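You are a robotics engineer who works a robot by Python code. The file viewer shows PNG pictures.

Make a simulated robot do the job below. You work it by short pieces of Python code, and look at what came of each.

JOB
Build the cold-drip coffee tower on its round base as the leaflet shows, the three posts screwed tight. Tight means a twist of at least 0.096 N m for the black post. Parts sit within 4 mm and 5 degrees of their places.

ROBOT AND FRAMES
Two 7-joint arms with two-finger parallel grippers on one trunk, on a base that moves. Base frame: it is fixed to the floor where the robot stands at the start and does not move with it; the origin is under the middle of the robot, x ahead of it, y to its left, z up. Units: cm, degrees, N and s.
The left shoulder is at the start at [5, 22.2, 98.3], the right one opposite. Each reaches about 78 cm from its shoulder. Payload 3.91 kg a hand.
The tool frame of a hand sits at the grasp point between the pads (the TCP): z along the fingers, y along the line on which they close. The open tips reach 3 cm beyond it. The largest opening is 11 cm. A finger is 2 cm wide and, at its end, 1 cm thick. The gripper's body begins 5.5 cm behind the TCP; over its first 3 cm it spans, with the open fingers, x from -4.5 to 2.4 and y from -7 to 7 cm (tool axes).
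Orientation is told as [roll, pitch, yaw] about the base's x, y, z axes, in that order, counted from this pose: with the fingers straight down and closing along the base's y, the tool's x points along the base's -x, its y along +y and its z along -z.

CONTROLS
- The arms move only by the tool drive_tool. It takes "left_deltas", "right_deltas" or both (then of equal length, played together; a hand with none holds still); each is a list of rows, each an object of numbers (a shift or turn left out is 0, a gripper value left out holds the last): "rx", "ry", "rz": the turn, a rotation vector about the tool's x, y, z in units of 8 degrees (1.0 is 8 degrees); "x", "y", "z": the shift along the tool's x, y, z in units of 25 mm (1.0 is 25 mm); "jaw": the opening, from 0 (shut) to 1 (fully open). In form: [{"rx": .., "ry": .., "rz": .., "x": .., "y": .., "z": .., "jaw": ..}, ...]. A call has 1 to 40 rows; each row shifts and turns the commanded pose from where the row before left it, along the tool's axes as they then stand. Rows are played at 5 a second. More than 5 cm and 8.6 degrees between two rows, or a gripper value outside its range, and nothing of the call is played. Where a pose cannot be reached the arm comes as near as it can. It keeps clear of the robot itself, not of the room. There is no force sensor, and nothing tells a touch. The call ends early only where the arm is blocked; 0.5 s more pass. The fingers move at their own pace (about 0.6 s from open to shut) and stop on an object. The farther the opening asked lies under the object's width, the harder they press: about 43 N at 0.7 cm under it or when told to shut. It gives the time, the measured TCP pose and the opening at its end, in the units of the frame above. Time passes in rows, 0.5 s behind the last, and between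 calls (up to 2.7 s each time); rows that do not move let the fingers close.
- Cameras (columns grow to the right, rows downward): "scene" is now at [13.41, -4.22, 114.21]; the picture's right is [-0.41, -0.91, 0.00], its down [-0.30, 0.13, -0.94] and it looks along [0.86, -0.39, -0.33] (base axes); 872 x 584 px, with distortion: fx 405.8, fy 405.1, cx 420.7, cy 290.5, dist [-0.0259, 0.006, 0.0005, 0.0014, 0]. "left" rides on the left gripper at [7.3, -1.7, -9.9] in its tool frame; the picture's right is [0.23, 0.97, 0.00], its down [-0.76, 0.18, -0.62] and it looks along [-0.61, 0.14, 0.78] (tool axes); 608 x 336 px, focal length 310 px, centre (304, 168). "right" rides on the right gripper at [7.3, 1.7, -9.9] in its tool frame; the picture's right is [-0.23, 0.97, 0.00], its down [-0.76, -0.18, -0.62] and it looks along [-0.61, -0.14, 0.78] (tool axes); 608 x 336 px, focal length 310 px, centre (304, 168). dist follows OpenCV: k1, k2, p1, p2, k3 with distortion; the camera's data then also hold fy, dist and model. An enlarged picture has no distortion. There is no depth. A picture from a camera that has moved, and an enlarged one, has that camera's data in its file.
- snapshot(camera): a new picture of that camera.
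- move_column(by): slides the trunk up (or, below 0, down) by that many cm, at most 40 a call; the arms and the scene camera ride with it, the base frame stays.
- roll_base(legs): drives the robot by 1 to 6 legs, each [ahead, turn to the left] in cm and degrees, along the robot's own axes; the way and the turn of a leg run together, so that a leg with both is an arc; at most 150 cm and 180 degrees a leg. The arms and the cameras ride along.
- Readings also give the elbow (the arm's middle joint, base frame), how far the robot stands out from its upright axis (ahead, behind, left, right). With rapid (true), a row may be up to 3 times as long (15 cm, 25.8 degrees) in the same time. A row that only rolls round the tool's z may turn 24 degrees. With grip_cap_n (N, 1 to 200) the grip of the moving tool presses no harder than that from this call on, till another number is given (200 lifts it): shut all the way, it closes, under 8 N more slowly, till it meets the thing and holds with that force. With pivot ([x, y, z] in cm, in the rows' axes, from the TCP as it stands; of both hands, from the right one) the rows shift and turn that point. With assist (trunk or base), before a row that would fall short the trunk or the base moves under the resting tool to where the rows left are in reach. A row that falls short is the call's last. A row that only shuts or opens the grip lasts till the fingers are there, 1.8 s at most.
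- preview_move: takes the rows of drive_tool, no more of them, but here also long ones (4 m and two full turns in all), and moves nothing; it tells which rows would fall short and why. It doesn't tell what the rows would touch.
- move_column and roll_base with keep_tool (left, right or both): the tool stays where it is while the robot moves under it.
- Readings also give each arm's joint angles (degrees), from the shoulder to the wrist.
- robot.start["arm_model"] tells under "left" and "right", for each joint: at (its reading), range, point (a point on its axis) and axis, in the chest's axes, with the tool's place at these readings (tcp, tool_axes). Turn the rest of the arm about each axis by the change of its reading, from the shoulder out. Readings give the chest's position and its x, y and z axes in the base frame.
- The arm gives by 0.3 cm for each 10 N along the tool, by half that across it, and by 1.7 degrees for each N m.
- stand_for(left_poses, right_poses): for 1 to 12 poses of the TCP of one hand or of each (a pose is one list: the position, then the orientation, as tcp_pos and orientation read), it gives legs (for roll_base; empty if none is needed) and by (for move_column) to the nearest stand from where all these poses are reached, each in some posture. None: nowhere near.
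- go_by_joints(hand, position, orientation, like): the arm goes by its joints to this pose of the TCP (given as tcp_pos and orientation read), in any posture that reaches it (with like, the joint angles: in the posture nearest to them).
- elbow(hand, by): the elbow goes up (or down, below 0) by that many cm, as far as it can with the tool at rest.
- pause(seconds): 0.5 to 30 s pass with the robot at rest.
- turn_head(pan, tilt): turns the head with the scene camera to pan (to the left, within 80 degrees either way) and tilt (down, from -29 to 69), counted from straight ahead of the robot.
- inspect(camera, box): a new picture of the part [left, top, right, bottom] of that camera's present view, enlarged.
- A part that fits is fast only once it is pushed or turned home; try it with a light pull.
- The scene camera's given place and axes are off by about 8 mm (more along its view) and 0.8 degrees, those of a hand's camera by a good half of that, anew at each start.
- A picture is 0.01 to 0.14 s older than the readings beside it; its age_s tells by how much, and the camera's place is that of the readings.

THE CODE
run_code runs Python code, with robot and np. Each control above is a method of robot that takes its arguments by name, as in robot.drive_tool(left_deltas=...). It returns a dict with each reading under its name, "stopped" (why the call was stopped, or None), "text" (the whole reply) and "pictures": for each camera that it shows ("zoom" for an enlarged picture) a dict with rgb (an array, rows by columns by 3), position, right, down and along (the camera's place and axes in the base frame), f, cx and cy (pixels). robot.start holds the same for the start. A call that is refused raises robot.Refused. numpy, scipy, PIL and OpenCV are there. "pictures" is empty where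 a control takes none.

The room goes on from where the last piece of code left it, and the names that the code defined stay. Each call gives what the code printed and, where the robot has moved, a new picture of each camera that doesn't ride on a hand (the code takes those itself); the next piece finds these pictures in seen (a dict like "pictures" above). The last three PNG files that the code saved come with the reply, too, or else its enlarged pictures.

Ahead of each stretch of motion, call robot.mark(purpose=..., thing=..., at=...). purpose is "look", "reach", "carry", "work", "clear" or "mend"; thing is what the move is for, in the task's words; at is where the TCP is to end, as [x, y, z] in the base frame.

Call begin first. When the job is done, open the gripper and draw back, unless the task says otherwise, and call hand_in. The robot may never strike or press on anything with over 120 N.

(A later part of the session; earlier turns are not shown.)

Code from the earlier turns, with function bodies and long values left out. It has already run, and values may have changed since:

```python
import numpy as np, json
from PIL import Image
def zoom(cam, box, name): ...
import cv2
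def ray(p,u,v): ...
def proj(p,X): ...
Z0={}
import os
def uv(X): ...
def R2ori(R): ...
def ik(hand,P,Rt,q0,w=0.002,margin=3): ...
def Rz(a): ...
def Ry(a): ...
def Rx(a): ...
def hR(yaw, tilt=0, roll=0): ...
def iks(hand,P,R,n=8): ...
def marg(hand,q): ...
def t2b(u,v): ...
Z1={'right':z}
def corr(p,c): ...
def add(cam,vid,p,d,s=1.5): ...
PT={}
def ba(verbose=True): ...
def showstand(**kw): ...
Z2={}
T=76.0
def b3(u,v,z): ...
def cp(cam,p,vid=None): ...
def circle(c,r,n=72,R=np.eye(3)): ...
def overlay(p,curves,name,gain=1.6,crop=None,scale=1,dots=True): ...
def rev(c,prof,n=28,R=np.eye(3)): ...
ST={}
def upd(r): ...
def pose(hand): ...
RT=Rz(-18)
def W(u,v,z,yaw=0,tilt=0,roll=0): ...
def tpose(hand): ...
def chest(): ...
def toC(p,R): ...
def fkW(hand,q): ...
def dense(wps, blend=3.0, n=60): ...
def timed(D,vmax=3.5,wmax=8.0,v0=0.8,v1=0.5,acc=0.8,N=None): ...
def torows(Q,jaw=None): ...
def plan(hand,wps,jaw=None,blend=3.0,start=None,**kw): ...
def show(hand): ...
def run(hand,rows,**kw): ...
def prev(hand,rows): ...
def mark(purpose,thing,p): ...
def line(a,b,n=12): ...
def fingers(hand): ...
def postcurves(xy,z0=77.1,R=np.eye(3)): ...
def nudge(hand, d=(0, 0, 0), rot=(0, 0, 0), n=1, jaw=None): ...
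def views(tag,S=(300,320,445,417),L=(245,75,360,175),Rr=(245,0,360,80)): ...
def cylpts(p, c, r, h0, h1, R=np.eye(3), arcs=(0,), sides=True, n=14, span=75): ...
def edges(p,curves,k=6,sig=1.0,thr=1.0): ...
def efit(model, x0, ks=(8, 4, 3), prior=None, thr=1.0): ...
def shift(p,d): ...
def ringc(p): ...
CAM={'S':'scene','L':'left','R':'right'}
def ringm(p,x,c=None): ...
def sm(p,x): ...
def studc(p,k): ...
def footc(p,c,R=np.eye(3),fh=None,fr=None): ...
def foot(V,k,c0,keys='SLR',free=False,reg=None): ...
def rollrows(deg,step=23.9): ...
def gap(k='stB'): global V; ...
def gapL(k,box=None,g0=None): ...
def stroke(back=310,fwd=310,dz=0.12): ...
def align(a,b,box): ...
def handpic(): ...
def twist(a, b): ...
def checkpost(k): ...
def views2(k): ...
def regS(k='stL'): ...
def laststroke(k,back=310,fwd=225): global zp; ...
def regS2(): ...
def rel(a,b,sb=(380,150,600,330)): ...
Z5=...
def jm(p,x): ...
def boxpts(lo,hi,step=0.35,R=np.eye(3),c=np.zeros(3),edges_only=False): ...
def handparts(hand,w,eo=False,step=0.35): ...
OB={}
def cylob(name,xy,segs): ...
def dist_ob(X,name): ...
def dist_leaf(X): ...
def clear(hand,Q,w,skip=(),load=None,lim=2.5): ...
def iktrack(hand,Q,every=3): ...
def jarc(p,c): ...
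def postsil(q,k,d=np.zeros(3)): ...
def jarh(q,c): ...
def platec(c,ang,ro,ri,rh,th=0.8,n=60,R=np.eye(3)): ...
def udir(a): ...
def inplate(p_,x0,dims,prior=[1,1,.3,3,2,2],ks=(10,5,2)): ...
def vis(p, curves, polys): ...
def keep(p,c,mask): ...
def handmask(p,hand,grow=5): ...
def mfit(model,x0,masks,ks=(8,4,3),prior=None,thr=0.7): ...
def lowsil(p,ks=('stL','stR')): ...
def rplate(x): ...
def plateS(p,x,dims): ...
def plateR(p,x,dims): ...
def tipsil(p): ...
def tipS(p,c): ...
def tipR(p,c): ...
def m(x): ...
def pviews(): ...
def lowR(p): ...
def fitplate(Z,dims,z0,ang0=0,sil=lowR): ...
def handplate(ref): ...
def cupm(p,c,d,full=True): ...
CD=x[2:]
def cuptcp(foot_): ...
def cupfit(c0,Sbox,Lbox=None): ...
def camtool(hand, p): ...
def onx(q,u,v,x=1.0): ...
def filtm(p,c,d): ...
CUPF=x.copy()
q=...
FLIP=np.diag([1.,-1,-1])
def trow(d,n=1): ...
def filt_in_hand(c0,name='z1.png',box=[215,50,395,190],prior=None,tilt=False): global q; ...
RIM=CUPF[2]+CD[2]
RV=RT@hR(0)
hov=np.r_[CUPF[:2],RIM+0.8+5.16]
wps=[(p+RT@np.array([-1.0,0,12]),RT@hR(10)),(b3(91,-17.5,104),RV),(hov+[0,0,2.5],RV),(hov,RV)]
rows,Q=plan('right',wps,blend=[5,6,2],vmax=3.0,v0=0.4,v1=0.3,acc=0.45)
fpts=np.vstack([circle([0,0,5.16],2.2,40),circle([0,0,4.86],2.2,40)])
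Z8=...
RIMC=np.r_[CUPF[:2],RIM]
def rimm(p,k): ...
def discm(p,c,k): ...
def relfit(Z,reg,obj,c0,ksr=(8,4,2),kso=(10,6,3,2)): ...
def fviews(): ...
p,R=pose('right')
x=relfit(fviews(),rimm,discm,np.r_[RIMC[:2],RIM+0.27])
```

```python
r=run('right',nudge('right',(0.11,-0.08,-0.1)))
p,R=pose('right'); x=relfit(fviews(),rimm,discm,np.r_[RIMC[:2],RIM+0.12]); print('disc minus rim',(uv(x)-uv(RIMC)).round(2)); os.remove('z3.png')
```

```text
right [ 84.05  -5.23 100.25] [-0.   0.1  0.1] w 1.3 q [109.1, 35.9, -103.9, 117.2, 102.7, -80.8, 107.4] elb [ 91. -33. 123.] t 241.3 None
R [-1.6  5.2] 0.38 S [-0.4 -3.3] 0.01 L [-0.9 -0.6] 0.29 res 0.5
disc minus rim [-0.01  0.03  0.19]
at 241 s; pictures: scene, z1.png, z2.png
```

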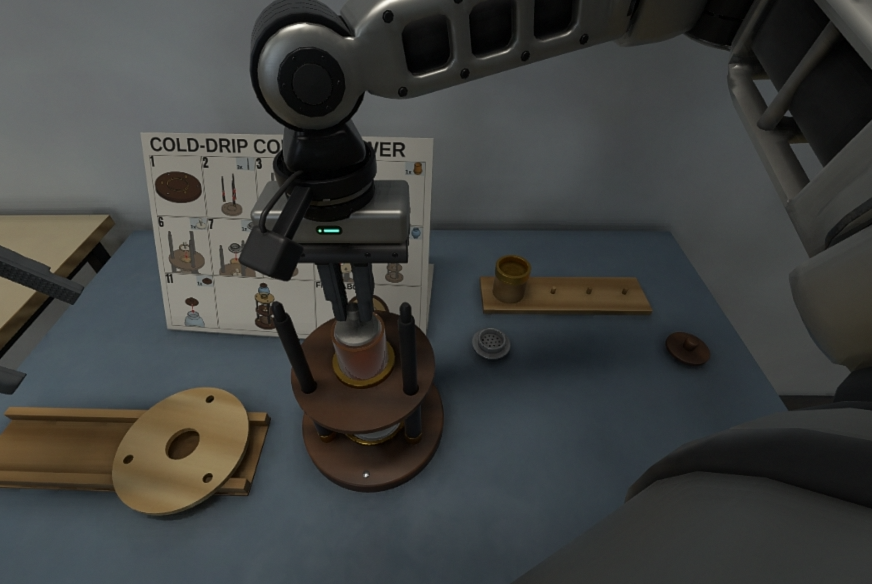

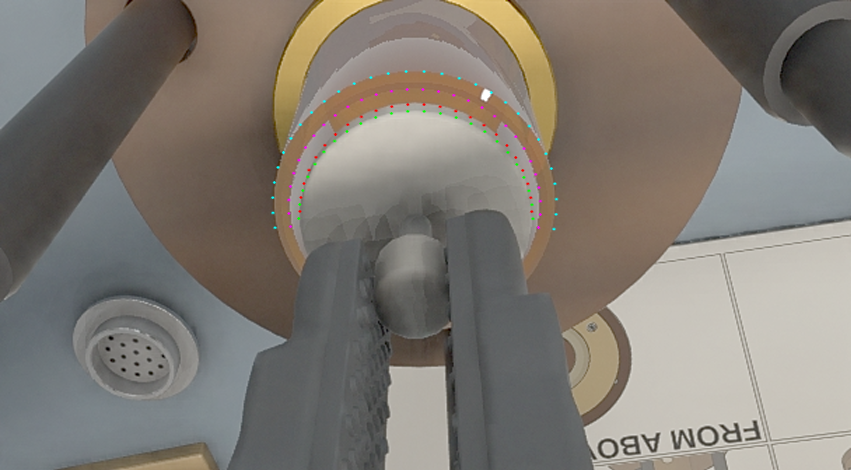

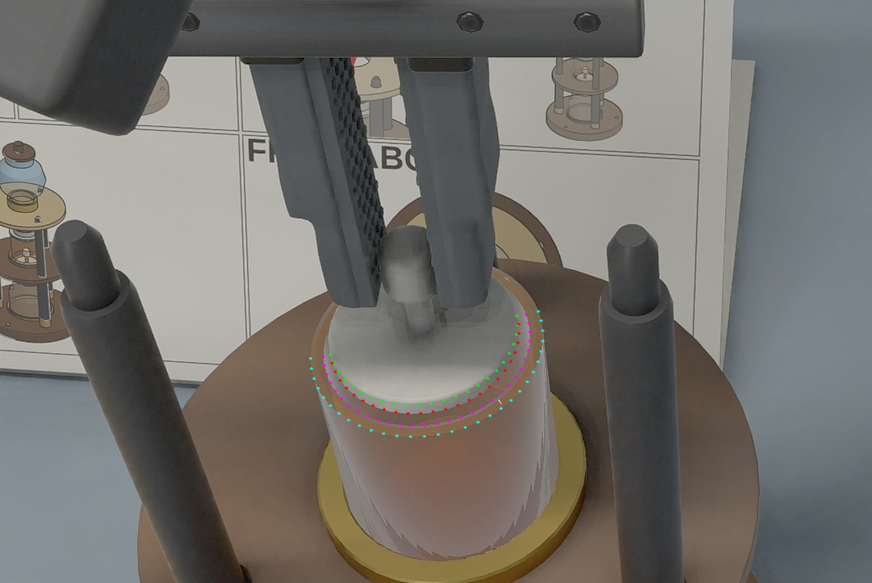

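```python
r=run('right',nudge('right',(0,-0.02,-0.7),n=3)+nudge('right',(0,0,-3.2),n=5)+nudge('right',(0,0,-0.5),n=2))
def rim_in_hand(name='z1.png'):
    z=zoom('right',[175,40,435,230],name); q=camtool('right',z); p,R=pose('right'); c0=R.T@(RIMC-p)
    mask=np.zeros(z['rgb'].shape[:2],np.uint8); f=handparts('right',ST['right_width'],True)['finger']
    for s in (1,-1): cv2.fillConvexPoly(mask,cv2.convexHull(np.clip(proj(q,f[(f[:,1]*s>0)&(f[:,2]<c0[2])]),-3000,3000).astype(np.int32)),1)
    m=lambda x:[(q,[circle(x,2.69,70),circle(x,2.39,70)])]
    x,e=mfit(m,c0,[mask],ks=(12,6,3,2)); print('rim in hand (fingers centre is 0.05,-0.08)',x.round(2),'by readings',c0.round(2),round(e,2))
    overlay(q,m(x)[0][1],name,scale=1.6,gain=2); return x
xr=rim_in_hand(); z=zoom('scene',[275,250,435,390],'z2.png'); z=zoom('left',[240,85,370,215],'z3.png')
```

```text
right [84.04 -5.22 95.74] [0.  0.1 0.2] w 1.3 q [104.4, 35.0, -108.2, 117.4, 96.2, -75.9, 108.7] elb [ 91. -32. 121.] t 243.6 None
rim in hand (fingers centre is 0.05,-0.08) [ 0.14 -0.13  0.83] by readings [ 0.29 -0.12  0.9 ] 0.03
at 244 s; pictures: scene, z1.png, z2.png, z3.png
```

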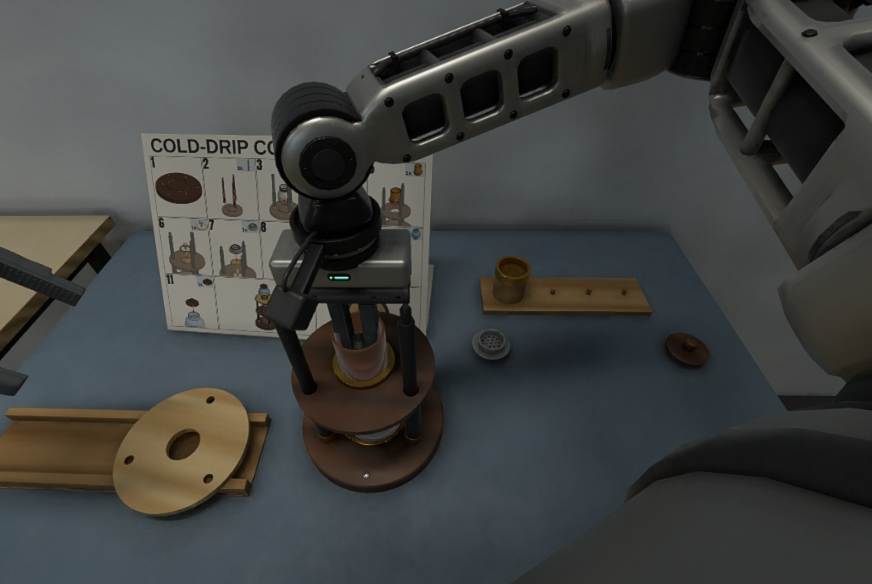

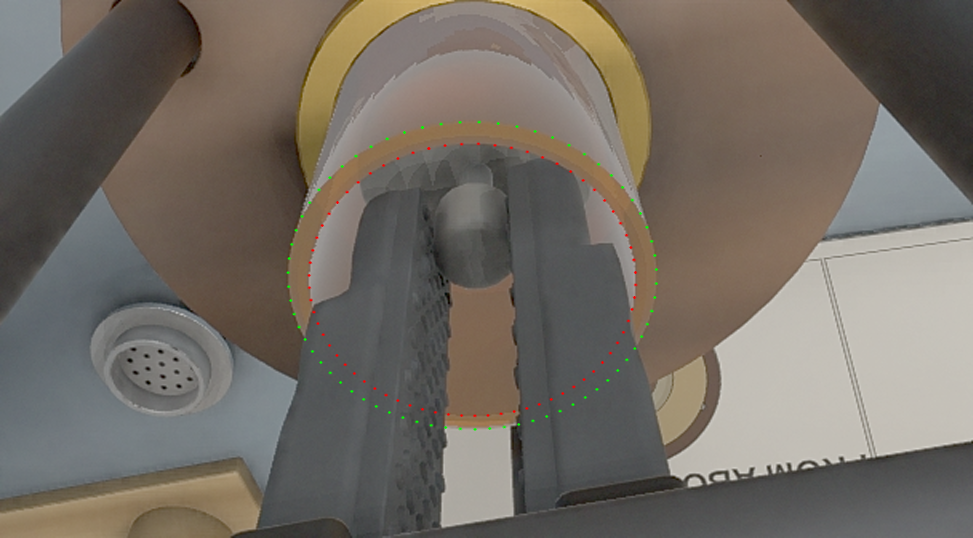

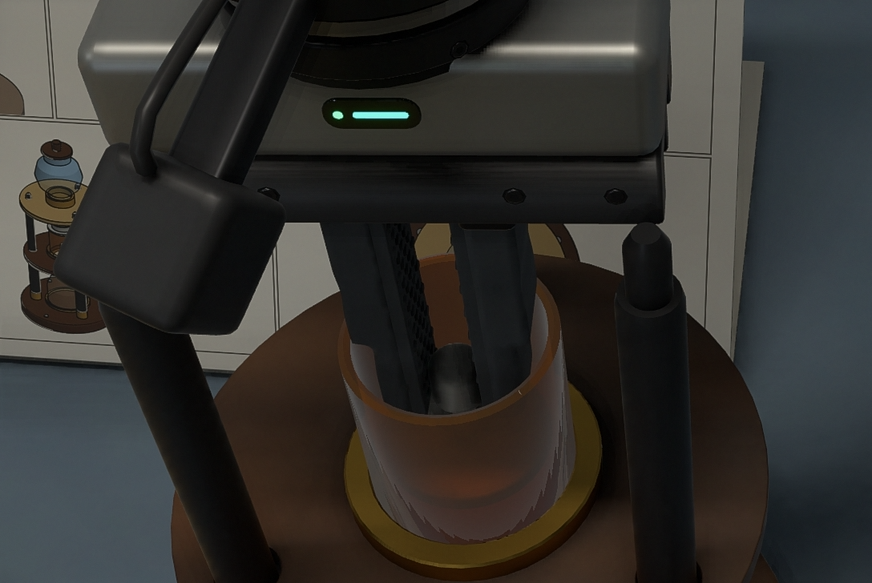

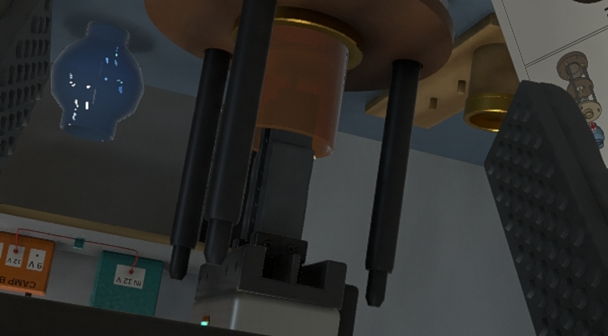

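```python
r=run('right',nudge('right',(0,-0.02,-1.5),n=5))
xr=rim_in_hand(); z=zoom('scene',[275,250,435,400],'z2.png'); z=zoom('left',[240,85,370,215],'z3.png')
```

```text
right [84.06 -5.32 95.12] [ 0.3 -0.2  0.2] w 1.3 q [103.5, 35.0, -108.7, 117.6, 94.7, -75.3, 109.1] elb [ 92. -32. 121.] t 244.8 None
rim in hand (fingers centre is 0.05,-0.08) [ 0.14 -0.05  0.21] by readings [ 0.32 -0.02  0.28] 0.23
at 245 s; pictures: scene, z1.png, z2.png, z3.png
```

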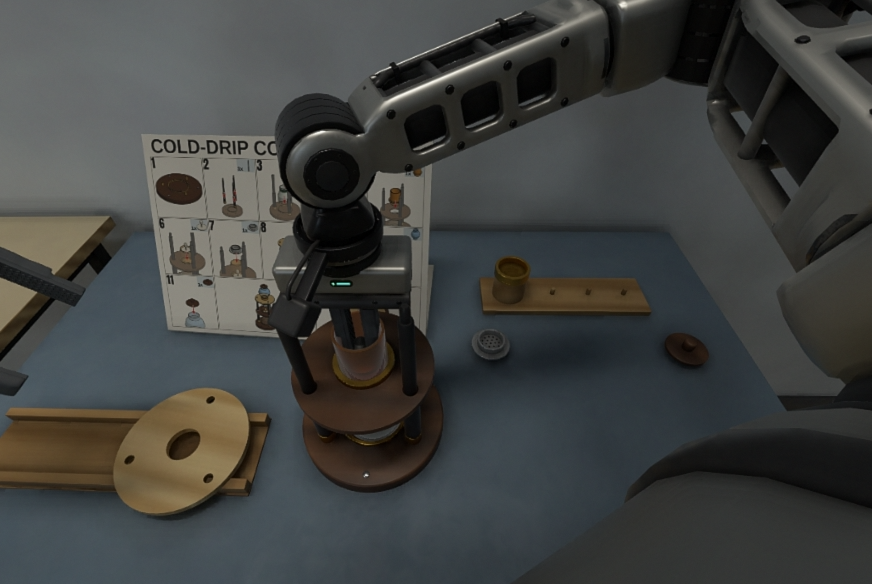

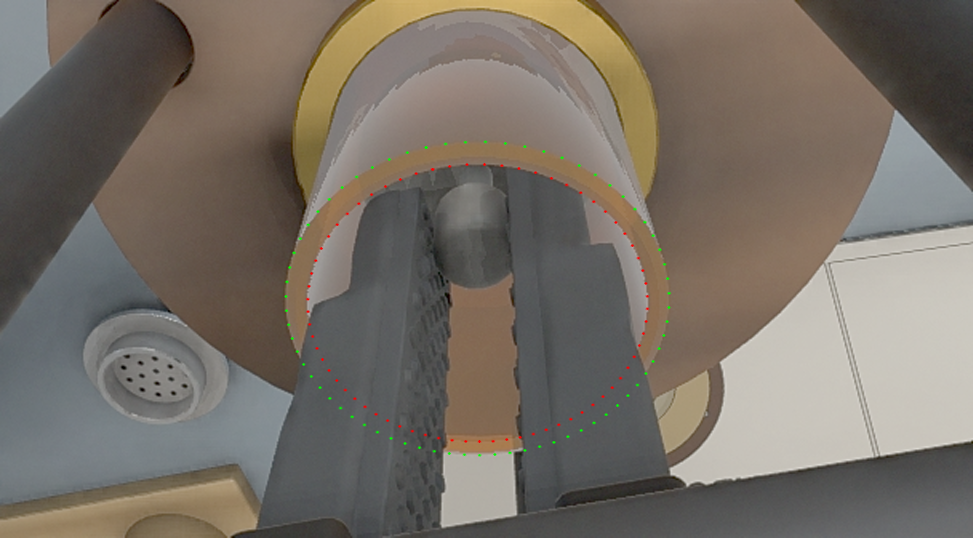

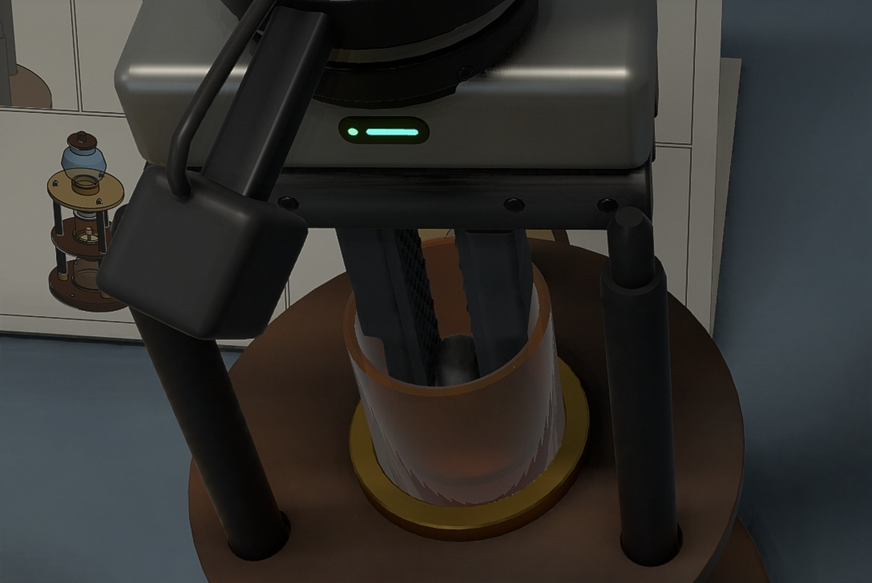

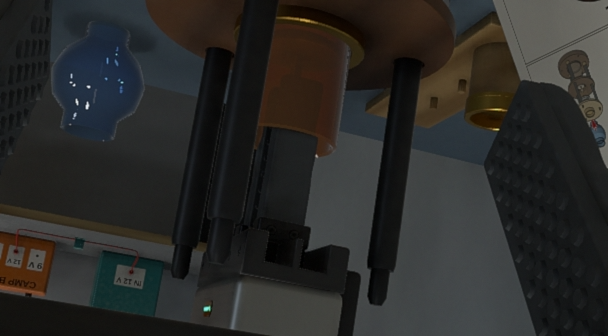

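```python
mark('mend','the white filter',np.r_[CUPF[:2],CUPF[2]+0.35+5.16])
r=run('right',nudge('right',(0,0,0.9),n=2)+nudge('right',(-0.07,0.04,0.25)))
xr=rim_in_hand()
z=zoom('right',[215,110,395,210],'z2.png'); Image.fromarray(overlay(z,[],None,scale=1.7,gain=2.2)).save('z2.png')
```

```text
right [84.1  -5.2  95.45] [-0.   0.1  0.1] w 1.3 q [103.9, 35.0, -108.1, 117.5, 95.8, -76.0, 108.9] elb [ 91. -32. 121.] t 245.7 None
rim in hand (fingers centre is 0.05,-0.08) [ 0.32 -0.14  0.8 ] by readings [ 0.36 -0.14  0.61] 0.66
at 246 s; pictures: scene, z1.png, z2.png
```

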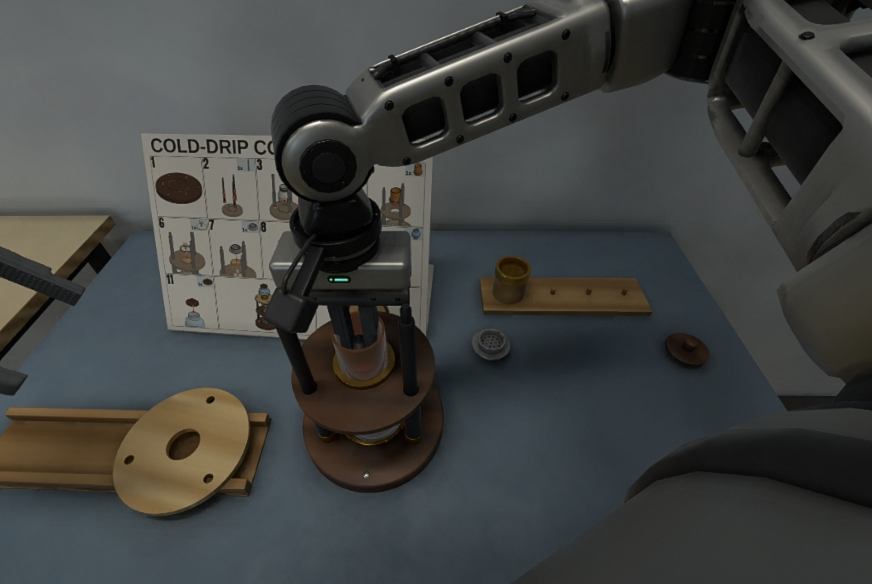

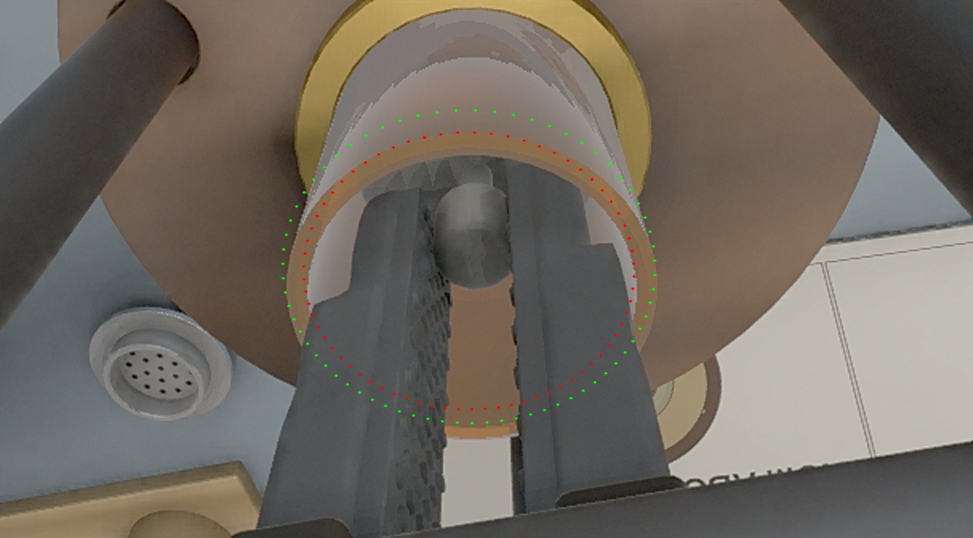

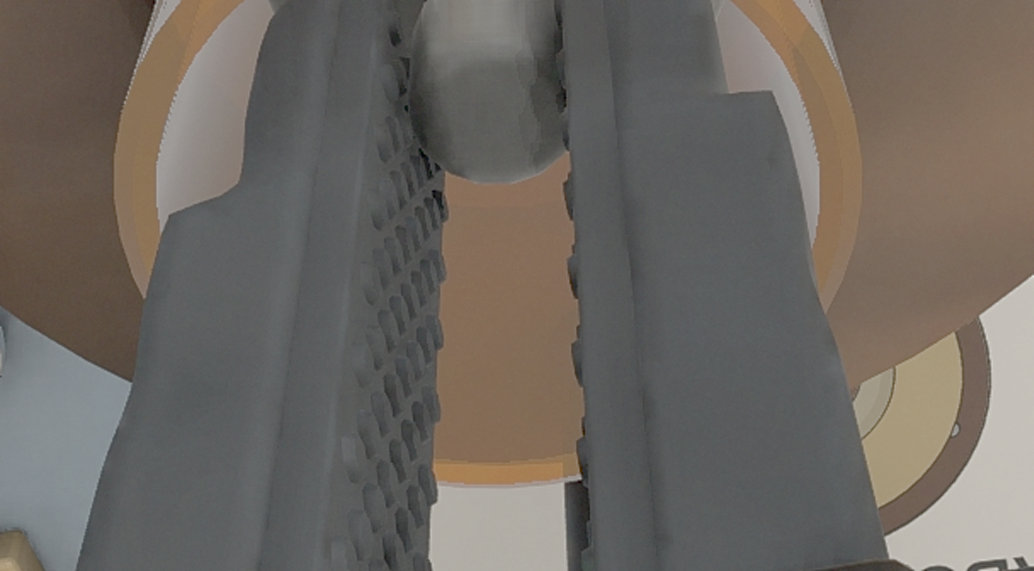

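```python
def rim_in_hand(c0,name='z1.png'):
    global q
    z=zoom('right',[175,40,435,230],name); q=camtool('right',z)
    mask=np.zeros(z['rgb'].shape[:2],np.uint8); f=handparts('right',ST['right_width'],True)['finger']
    for s in (1,-1): cv2.fillConvexPoly(mask,cv2.convexHull(np.clip(proj(q,f[(f[:,1]*s>0)&(f[:,2]<c0[2]+.3)]),-3000,3000).astype(np.int32)),1)
    m=lambda x:[(q,[circle(x,2.69,70),circle(x,2.39,70)])]
    x,e=mfit(m,c0,[mask],ks=(6,4,3,2)); print('rim in hand',x.round(2),round(e,2))
    overlay(q,m(x)[0][1],name,scale=1.6,gain=2); return x
xr=rim_in_hand(np.array([0.14,-0.12,0.55]))
for nm,(u,v) in {'L step corner':(315,305),'R step corner':(613,245)}.items():
    for zz in (0.2,0.4):
        o,d=ray(q,u/1.6,v/1.6); X=o+d*(zz-o[2])/d[2]; print(nm,X.round(2),'radial',np.linalg.norm((X-xr)[:2]).round(2))
```

```text
rim in hand [ 0.07 -0.15  0.64] 0.22
L step corner [ 0.93 -2.2   0.2 ] radial 2.22
L step corner [ 0.8  -2.28  0.4 ] radial 2.25
R step corner [0.91 1.98 0.2 ] radial 2.29
R step corner [0.79 1.99 0.4 ] radial 2.26
at 246 s; pictures: z1.png
```

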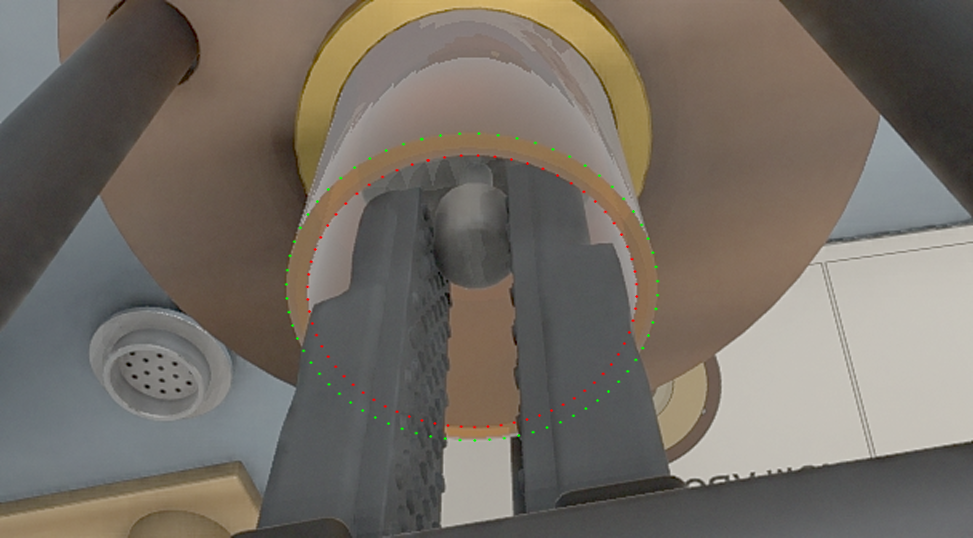

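```python
mark('carry','the white filter',np.r_[CUPF[:2],CUPF[2]+0.35+5.16])
r=run('right',nudge('right',(0,0,-0.8),n=4))
xr=rim_in_hand(np.array([0.1,-0.12,0.1]))
```

```text
right [83.98 -5.07 94.99] [ 0.1 -0.1  0.2] w 1.3 q [103.3, 34.9, -108.3, 117.5, 94.9, -75.5, 109.1] elb [ 91. -32. 121.] t 246.7 None
rim in hand [ 0.07 -0.17  0.25] 0.2
at 247 s; pictures: scene, z1.png
```

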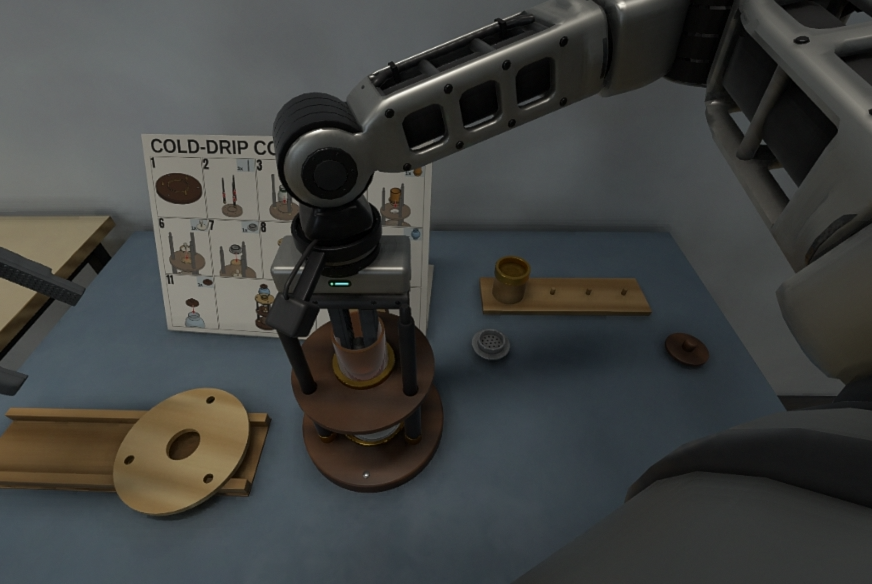

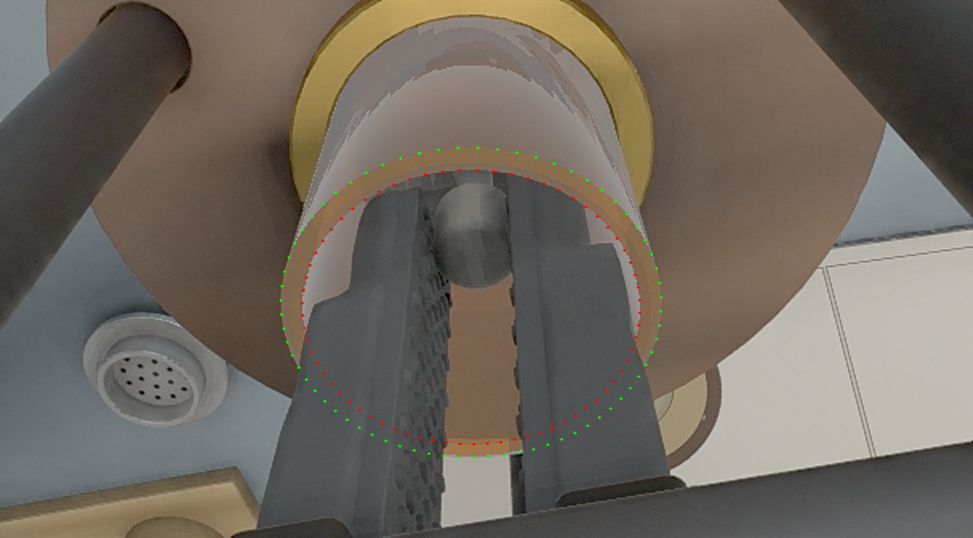

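```python
r=run('right',nudge('right',(0,-0.03,0.5),n=2)+[{}]+[{'jaw':0.165}]+[{}]*2)
xr=rim_in_hand(np.array([0.1,-0.12,0.35])); z=zoom('scene',[300,290,430,410],'z2.png'); Image.fromarray(overlay(z,[],None,gain=2)).save('z2.png'); z=zoom('left',[260,75,360,160],'z3.png'); Image.fromarray(overlay(z,[],None,scale=1.5,gain=2.2)).save('z3.png')
```

```text
right [84.08 -5.26 95.2 ] [0.1 0.2 0.1] w 1.79 q [103.4, 35.0, -108.2, 117.6, 95.2, -75.8, 109.1] elb [ 92. -32. 121.] t 248.0 None
rim in hand [ 0.07 -0.09  0.32] 0.16
at 248 s; pictures: scene, z1.png, z2.png, z3.png
```

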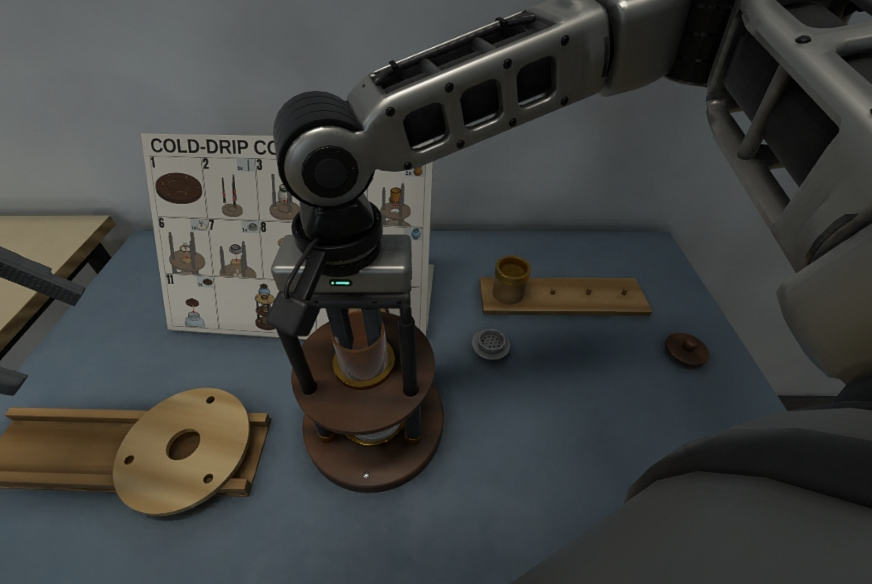

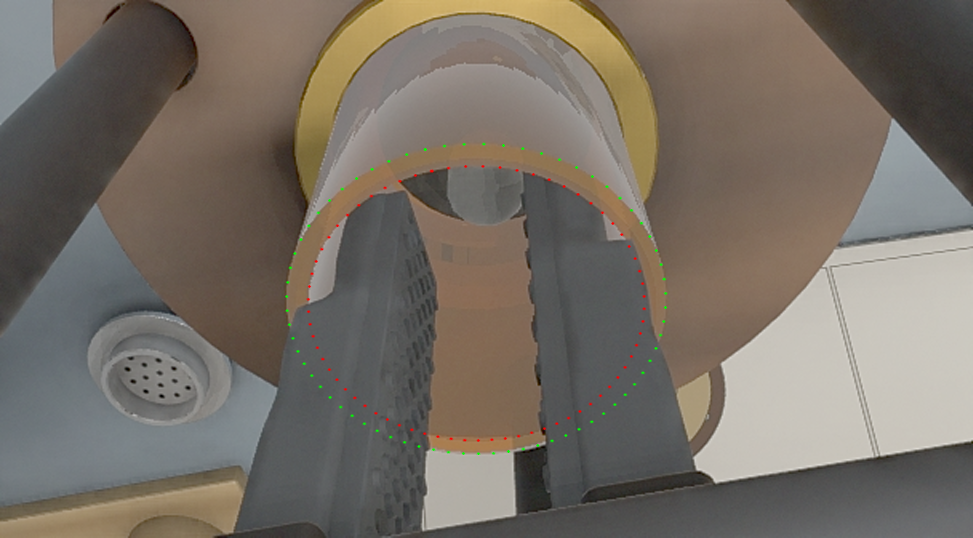

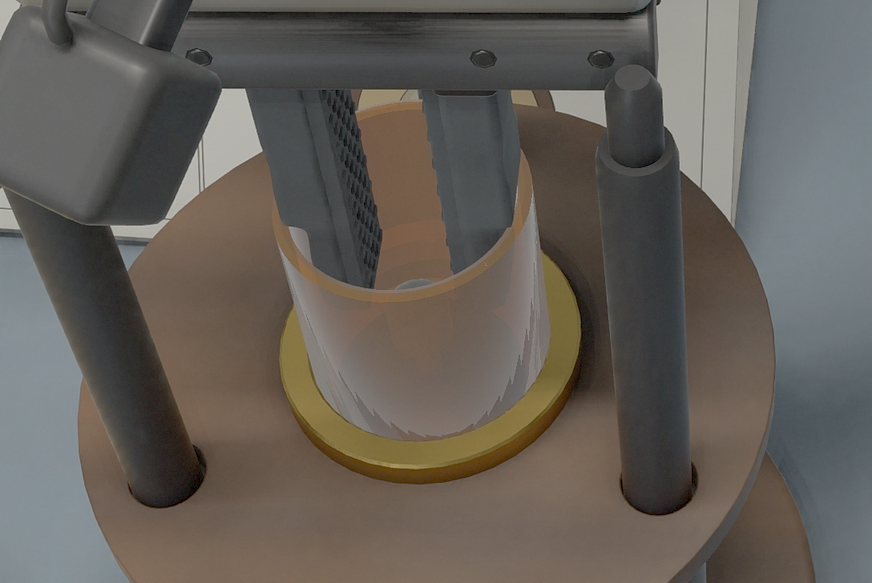

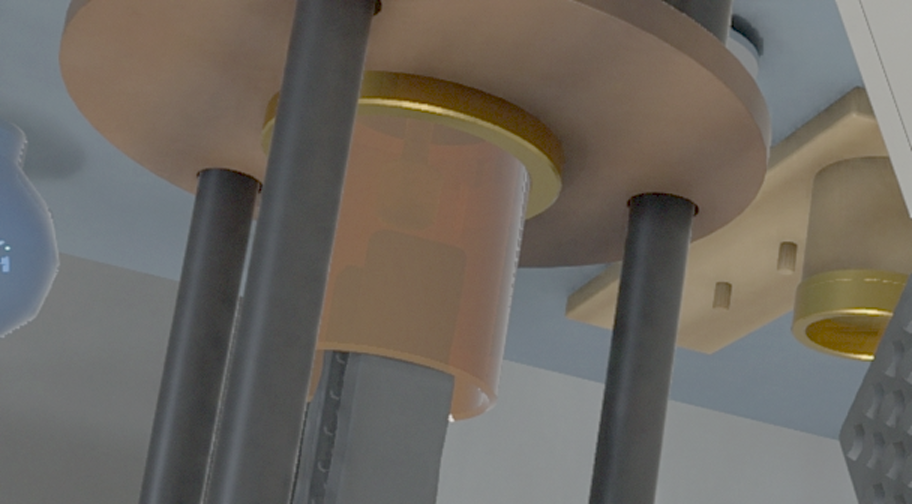

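```python
p,R=pose('right')
rows,Q=plan('right',[(np.r_[p[:2],106.0],R)],vmax=2.5,v0=0.35,v1=0.8,acc=0.5)
mark('clear','the white filter',Q[-1][0])
r=run('right',rows)
z=zoom('right',[250,0,360,95],'z1.png'); pR=cp('right',z)
d,e=mfit(lambda x:[(shift(pR,x),[circle(RIMC,2.69,70),circle(RIMC,2.39,70)])],[0,0],[None],ks=(14,8,4,2)); pR=shift(pR,d); print(d,e)
Image.fromarray(overlay(pR,[],None,scale=2,gain=2,crop=(130,0,480,336))).save('z1.png')
F0=np.r_[CUPF[:2],CUPF[2]+0.35]
_=overlay(pR,[circle(F0+[0,0,.3],2.18,40),circle(F0+[0,0,3.07],.62,20),circle(RIMC,2.39,50)],'z2.png',scale=2,gain=2,crop=(130,0,480,336))
zs=zoom('scene',[300,290,430,410],'z3.png'); _=overlay(cp('scene',zs),[circle(F0+[0,0,.3],2.18,40),circle(F0+[0,0,3.07],.62,20),circle(RIMC,2.39,50)],'z3.png',scale=2,gain=2,crop=(240,60,620,520))
```

```text
right [ 83.77  -5.39 106.01] [0.1 0.2 0.1] w 1.79 q [114.6, 36.2, -99.2, 115.1, 110.3, -86.8, 105.7] elb [ 90. -34. 126.] t 250.0 None
[6.48642962 6.24820061] 0.2538936216637077
at 250 s; pictures: scene, z1.png, z2.png, z3.png
```

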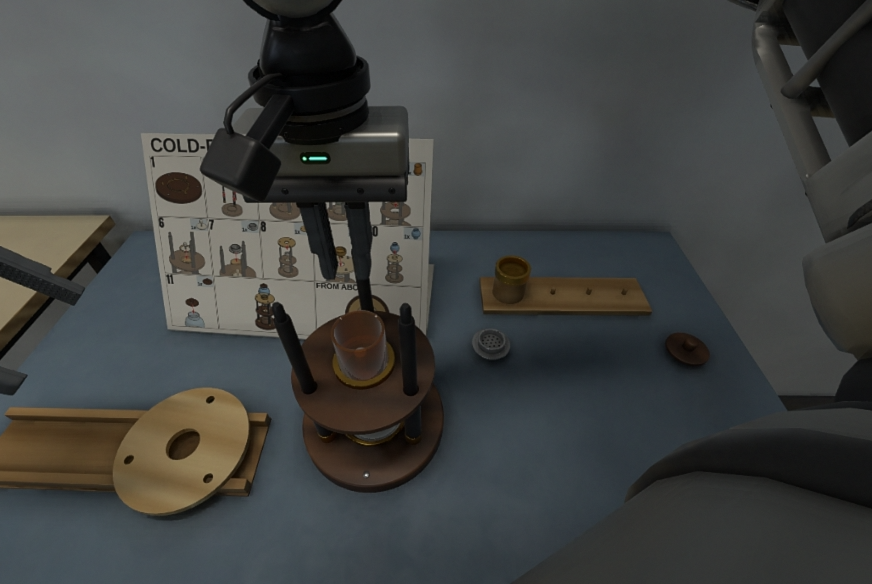

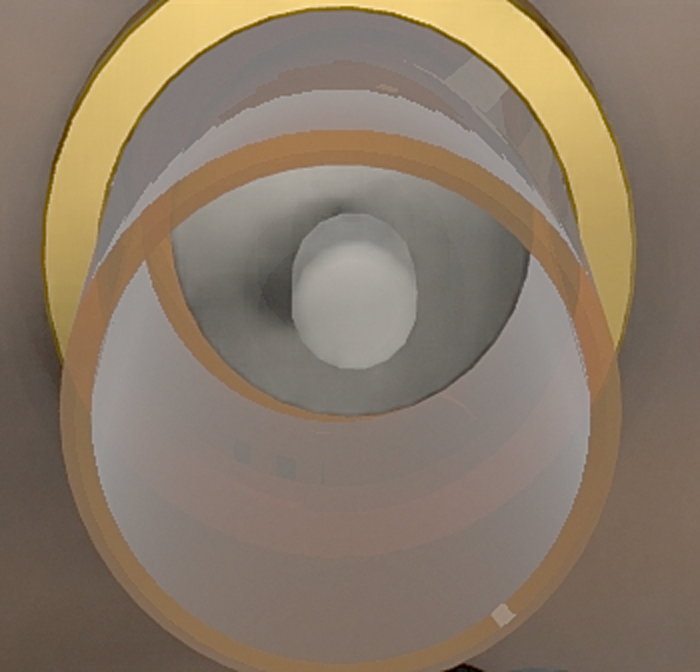

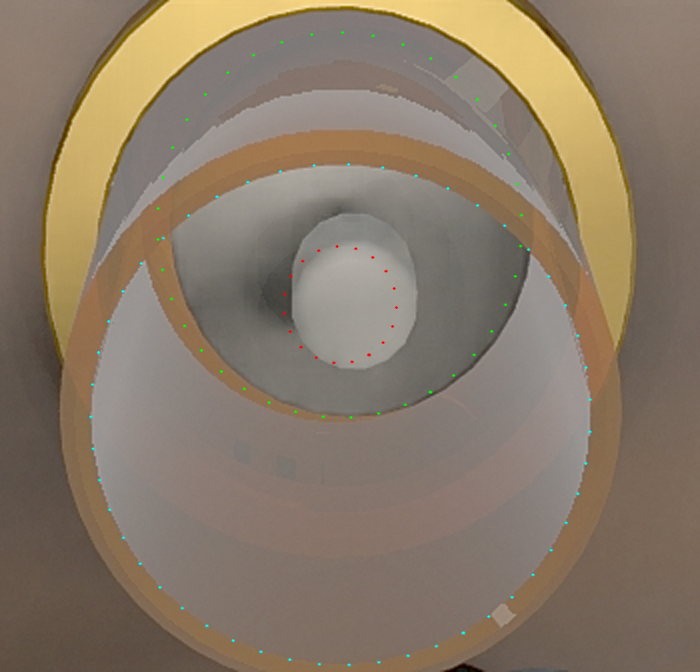

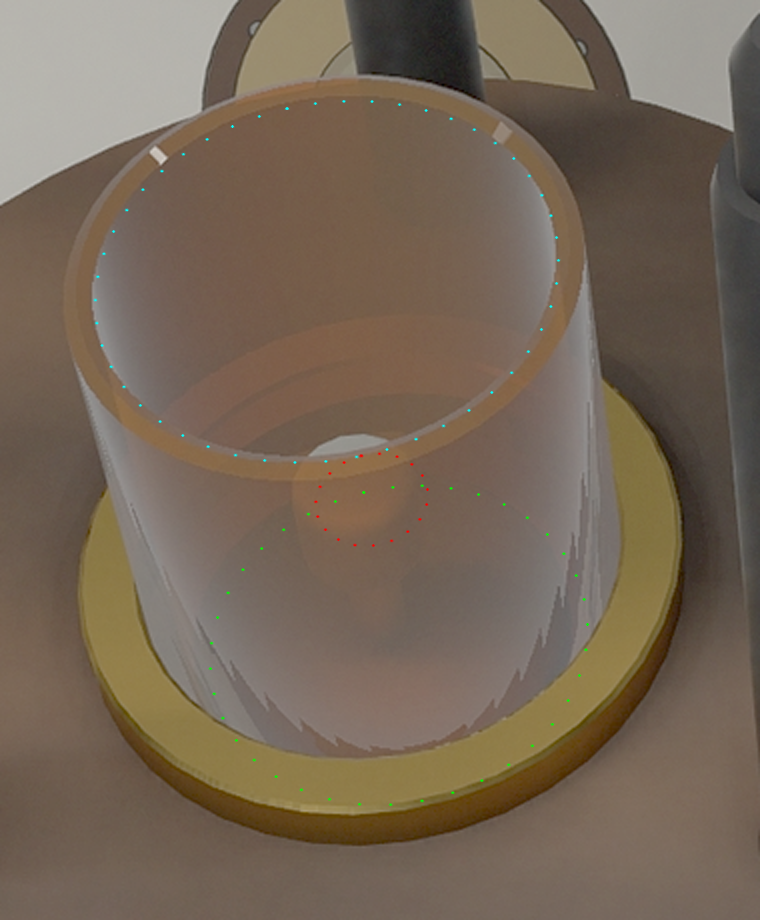

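```python
zsv=zoom('scene',[440,240,580,375],'z1.png')
ps=[cp('scene',zsv),cp('scene',Z0['jar'],'s0'),cp('scene',Z1['filt'],'s1'),cp('right',Z2['Rrack'],'r2')]
def sievem(p,c,d):
    rc,ri,hc,rf,f1=d
    return [circle(c+[0,0,hc],rc,50),circle(c+[0,0,hc],ri,50)]+cylpts(p,c,rf,0,0,arcs=(f1,),sides=False,n=40,span=110)
x,e=mfit(lambda x:[(p,sievem(p,np.r_[x[:2],T],x[2:])) for p in ps],np.r_[PT['sieve'][:2],2.0,1.75,1.9,2.9,0.75],[None]*4,ks=(5,3,2)); print('sieve',uv(np.r_[x[:2],T]).round(2),x[2:].round(2),e)
SC=np.r_[x[:2],T]; SD=x[2:]
def valvem(p,c,d):
    ro,ri,h=d
    return [circle(c,ro,50),circle(c,ri,50)]+cylpts(p,c,ro,-h+.1,-.2,arcs=(-h,),n=24)
x,e=mfit(lambda x:[(p,valvem(p,x[:3],x[3:])) for p in ps],np.r_[PT['valve'],2.65,2.2,1.7],[None]*4,ks=(5,3,2)); print('valve',uv(x[:3]).round(2),x[3:].round(2),e)
VC=x[:3]; VD=x[3:]
a=overlay(ps[1],sievem(ps[1],SC,SD)+[circle(SC,2.25,50)]+valvem(ps[1],VC,VD),None,crop=(80,80,360,520),scale=2)
b=overlay(ps[0],sievem(ps[0],SC,SD)+valvem(ps[0],VC,VD),None,crop=(230,40,510,540),scale=1.76)
Image.fromarray(np.hstack([a,b[:880]])).save('z1.png')
Image.fromarray(overlay(Z5['Ljar'],[],None,crop=(320,20,608,336),scale=2.5,gain=2)).save('z2.png')
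```

```text
sieve [ 95.98 -21.82  76.  ] [1.98 1.79 1.94 2.88 0.82] 0.26335025597194783
valve [106.56 -25.74  82.97] [2.77 2.29 1.54] 0.2614966056730441
at 250 s; pictures: z1.png, z2.png
```

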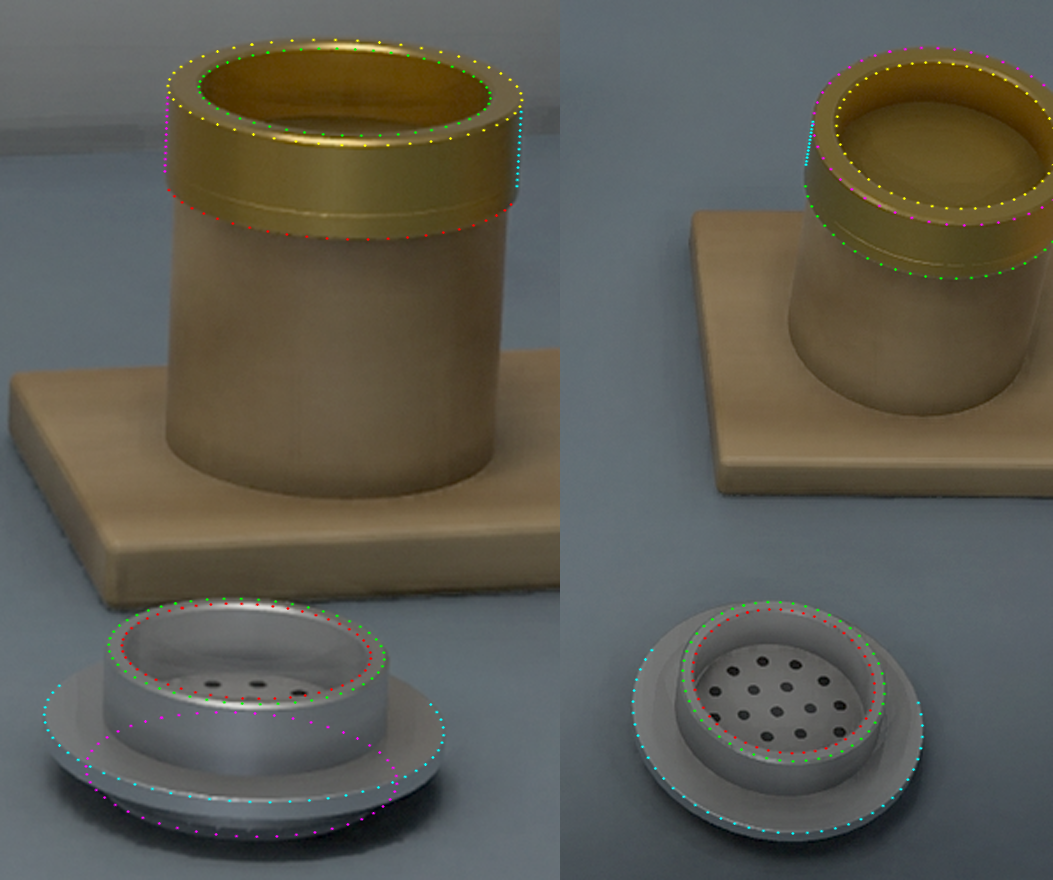

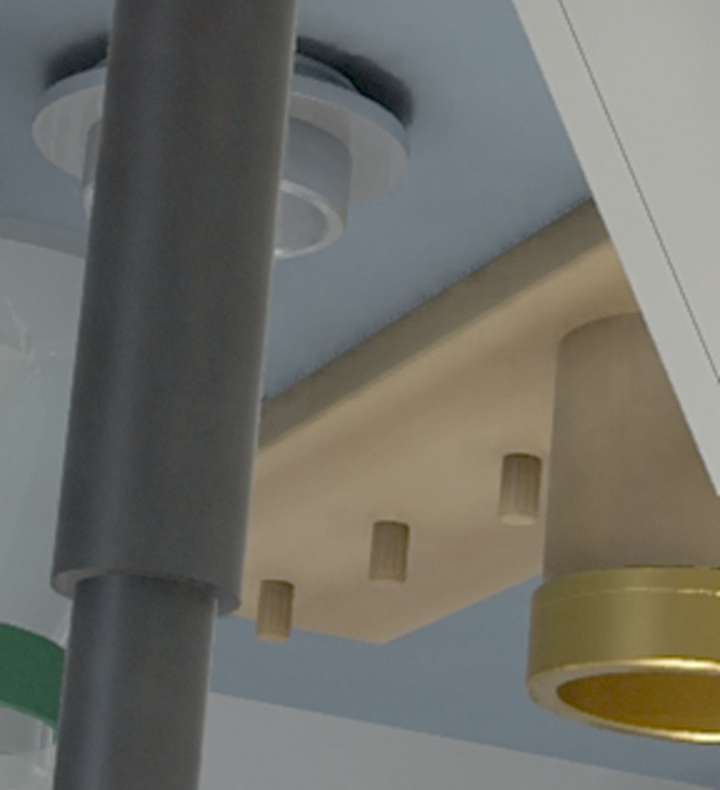

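```python
OB.pop('filter')
GS=SC+[0,0,0.97+3]
wps=[(b3(93,-17.5,105),RV),(GS+[0,0,12],RV),(GS+[0,0,2.2],RV)]
rows,Q=plan('right',wps,blend=[5,4],jaw={1:0.5},vmax=3.5,v0=1.0,v1=0.4,acc=0.6)
clear('right',Q,5.5,lim=4)
mark('reach','the steel sieve',GS)
r=run('right',rows)
def fmask(q,z,zmax=9):
    mask=np.zeros(z['rgb'].shape[:2],np.uint8); f=handparts('right',ST['right_width'],True)['finger']
    for s in (1,-1): cv2.fillConvexPoly(mask,cv2.convexHull(np.clip(proj(q,f[(f[:,1]*s>0)&(f[:,2]<zmax)]),-3000,3000).astype(np.int32)),1)
    return mask
FCEN=np.array([0.05,-0.1,0])
def inhand(model,c0,box,ks=(12,7,4,2),prior=None,zmax=9):
    z=zoom('right',box,'z1.png'); q=camtool('right',z)
    x,e=mfit(lambda x:[(q,model(q,x+FCEN))],np.array(c0,float),[fmask(q,z,zmax)],ks=ks,prior=prior); print('in hand',x.round(2),'expected',np.round(c0,2),round(e,2))
    overlay(q,model(q,x+FCEN),'z1.png',scale=1.5,gain=1.8); return x
def sieveh(q,c): return [circle(c-[0,0,1.94],2.0,50)]+cylpts(q,c,2.88,0,0,FLIP,arcs=((0.82,2.88,'far'),(0.6,2.88,'near')),sides=False,n=30,span=85)
p,R=pose('right'); xs=inhand(sieveh,R.T@(SC-p),[190,20,420,200],prior=[1,1,.1])
```

```text
clear: [(0.87, 'finger', 'sieve', 15), (1.48, 'finger', 'stB', 3), (2.32, 'finger', 'stR', 0), (2.49, 'finger', 'stL', 0), (3.17, 'finger', 'table', 15)]
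right [ 96.37 -21.67  82.38] [-0.3 -0.3 -0.2] w 5.49 q [88.7, 62.9, -116.6, 106.6, 80.4, -64.0, 75.6] elb [ 88. -46. 114.] t 253.2 None
in hand [-0.17 -0.12  7.43] expected [ 0.42 -0.12  6.38] 0.63
at 253 s; pictures: scene, z1.png
```

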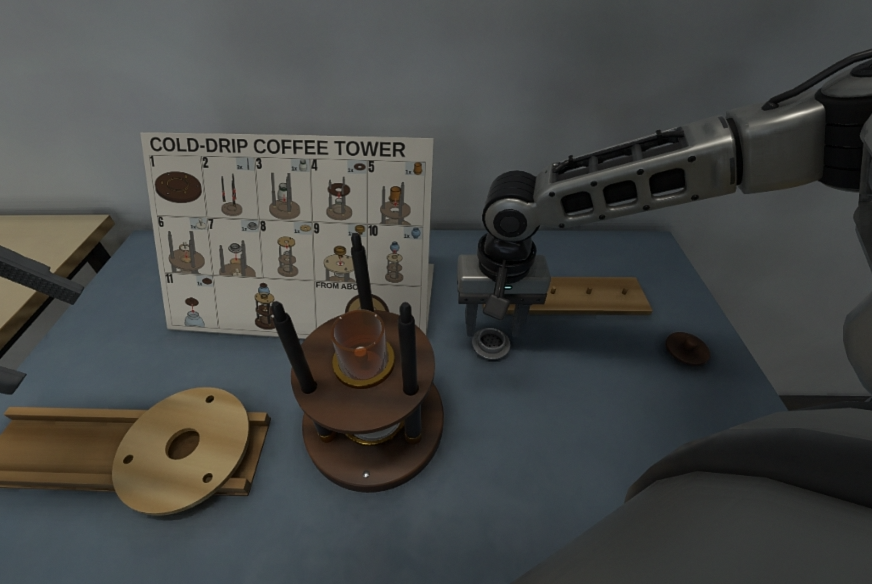

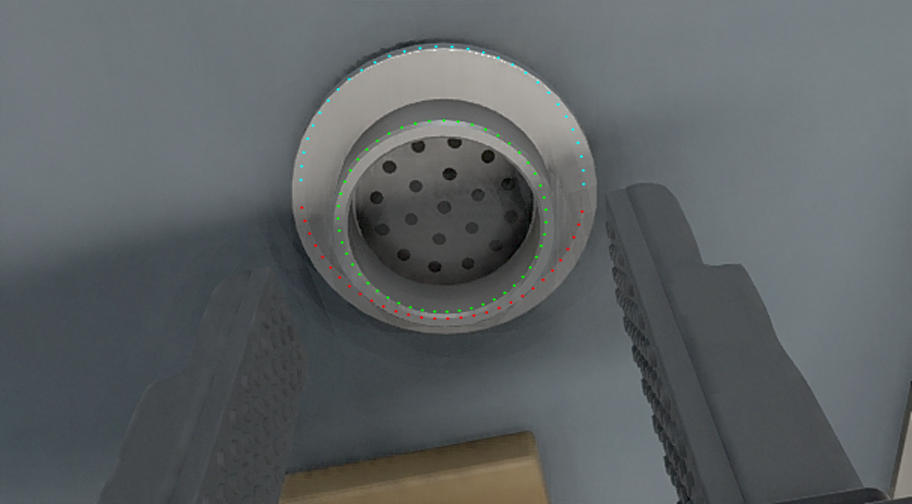

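```python
def inhand(model,c0,box,ks=(14,8,4),zmax=9):
    z=zoom('right',box,'z1.png'); q=camtool('right',z); mk=fmask(q,z,zmax); c0=np.array(c0,float); best=None
    for dx in (0,-0.25,0.25):
        x,e=mfit(lambda x:[(q,model(q,np.r_[x,c0[2]]+FCEN))],c0[:2]+[dx,0],[mk],ks=ks)
        if best is None or e<best[1]: best=(x,e)
    x,e=best; y,e2=mfit(lambda x:[(q,model(q,x+FCEN))],np.r_[x,c0[2]],[mk],ks=(3,2))
    print('in hand, z fixed',x.round(2),round(e,2),' free',y.round(2),round(e2,2),'expected',np.round(c0,2))
    overlay(q,model(q,y+FCEN),'z1.png',scale=1.5,gain=1.8); return y
def sieveh(q,c): return [circle(c-[0,0,1.94],2.0,50)]+cylpts(q,c,2.88,0,0,FLIP,arcs=((0.82,2.9,'far'),(0.7,2.9,'near')),sides=False,n=30,span=85)
xs=inhand(sieveh,[0.15,-0.12,6.3],[190,20,420,200])
```

```text
in hand, z fixed [ 0.14 -0.01] 0.76  free [ 0.09 -0.02  6.43] 0.17 expected [ 0.15 -0.12  6.3 ]
at 253 s; pictures: z1.png
```

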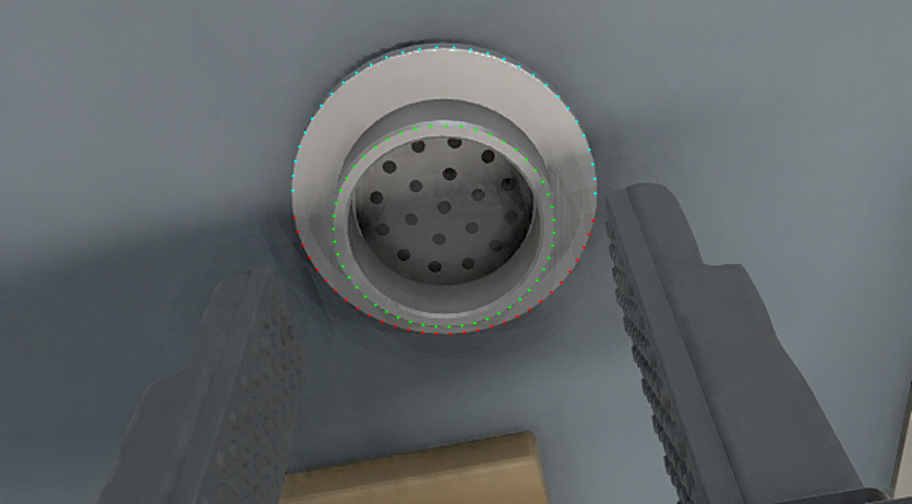

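```python
r=run('right',trow((0.08,-0.02,1.6),2)+trow((0,0,0.78),2)+[{'jaw':0.0}],grip_cap_n=16)
xs=inhand(sieveh,[0.0,0,4.0],[190,40,420,220],zmax=3.1)
```

```text
right [ 96.16 -21.66  80.02] [-0.1 -0.3 -0.3] w 4.01 q [87.5, 61.1, -119.3, 104.6, 79.6, -60.0, 76.1] elb [ 88. -45. 113.] t 256.0 None
in hand, z fixed [-0.01 -0.  ] 0.77  free [-0.05 -0.02  4.09] 0.32 expected [0. 0. 4.]
at 256 s; pictures: scene, z1.png
```

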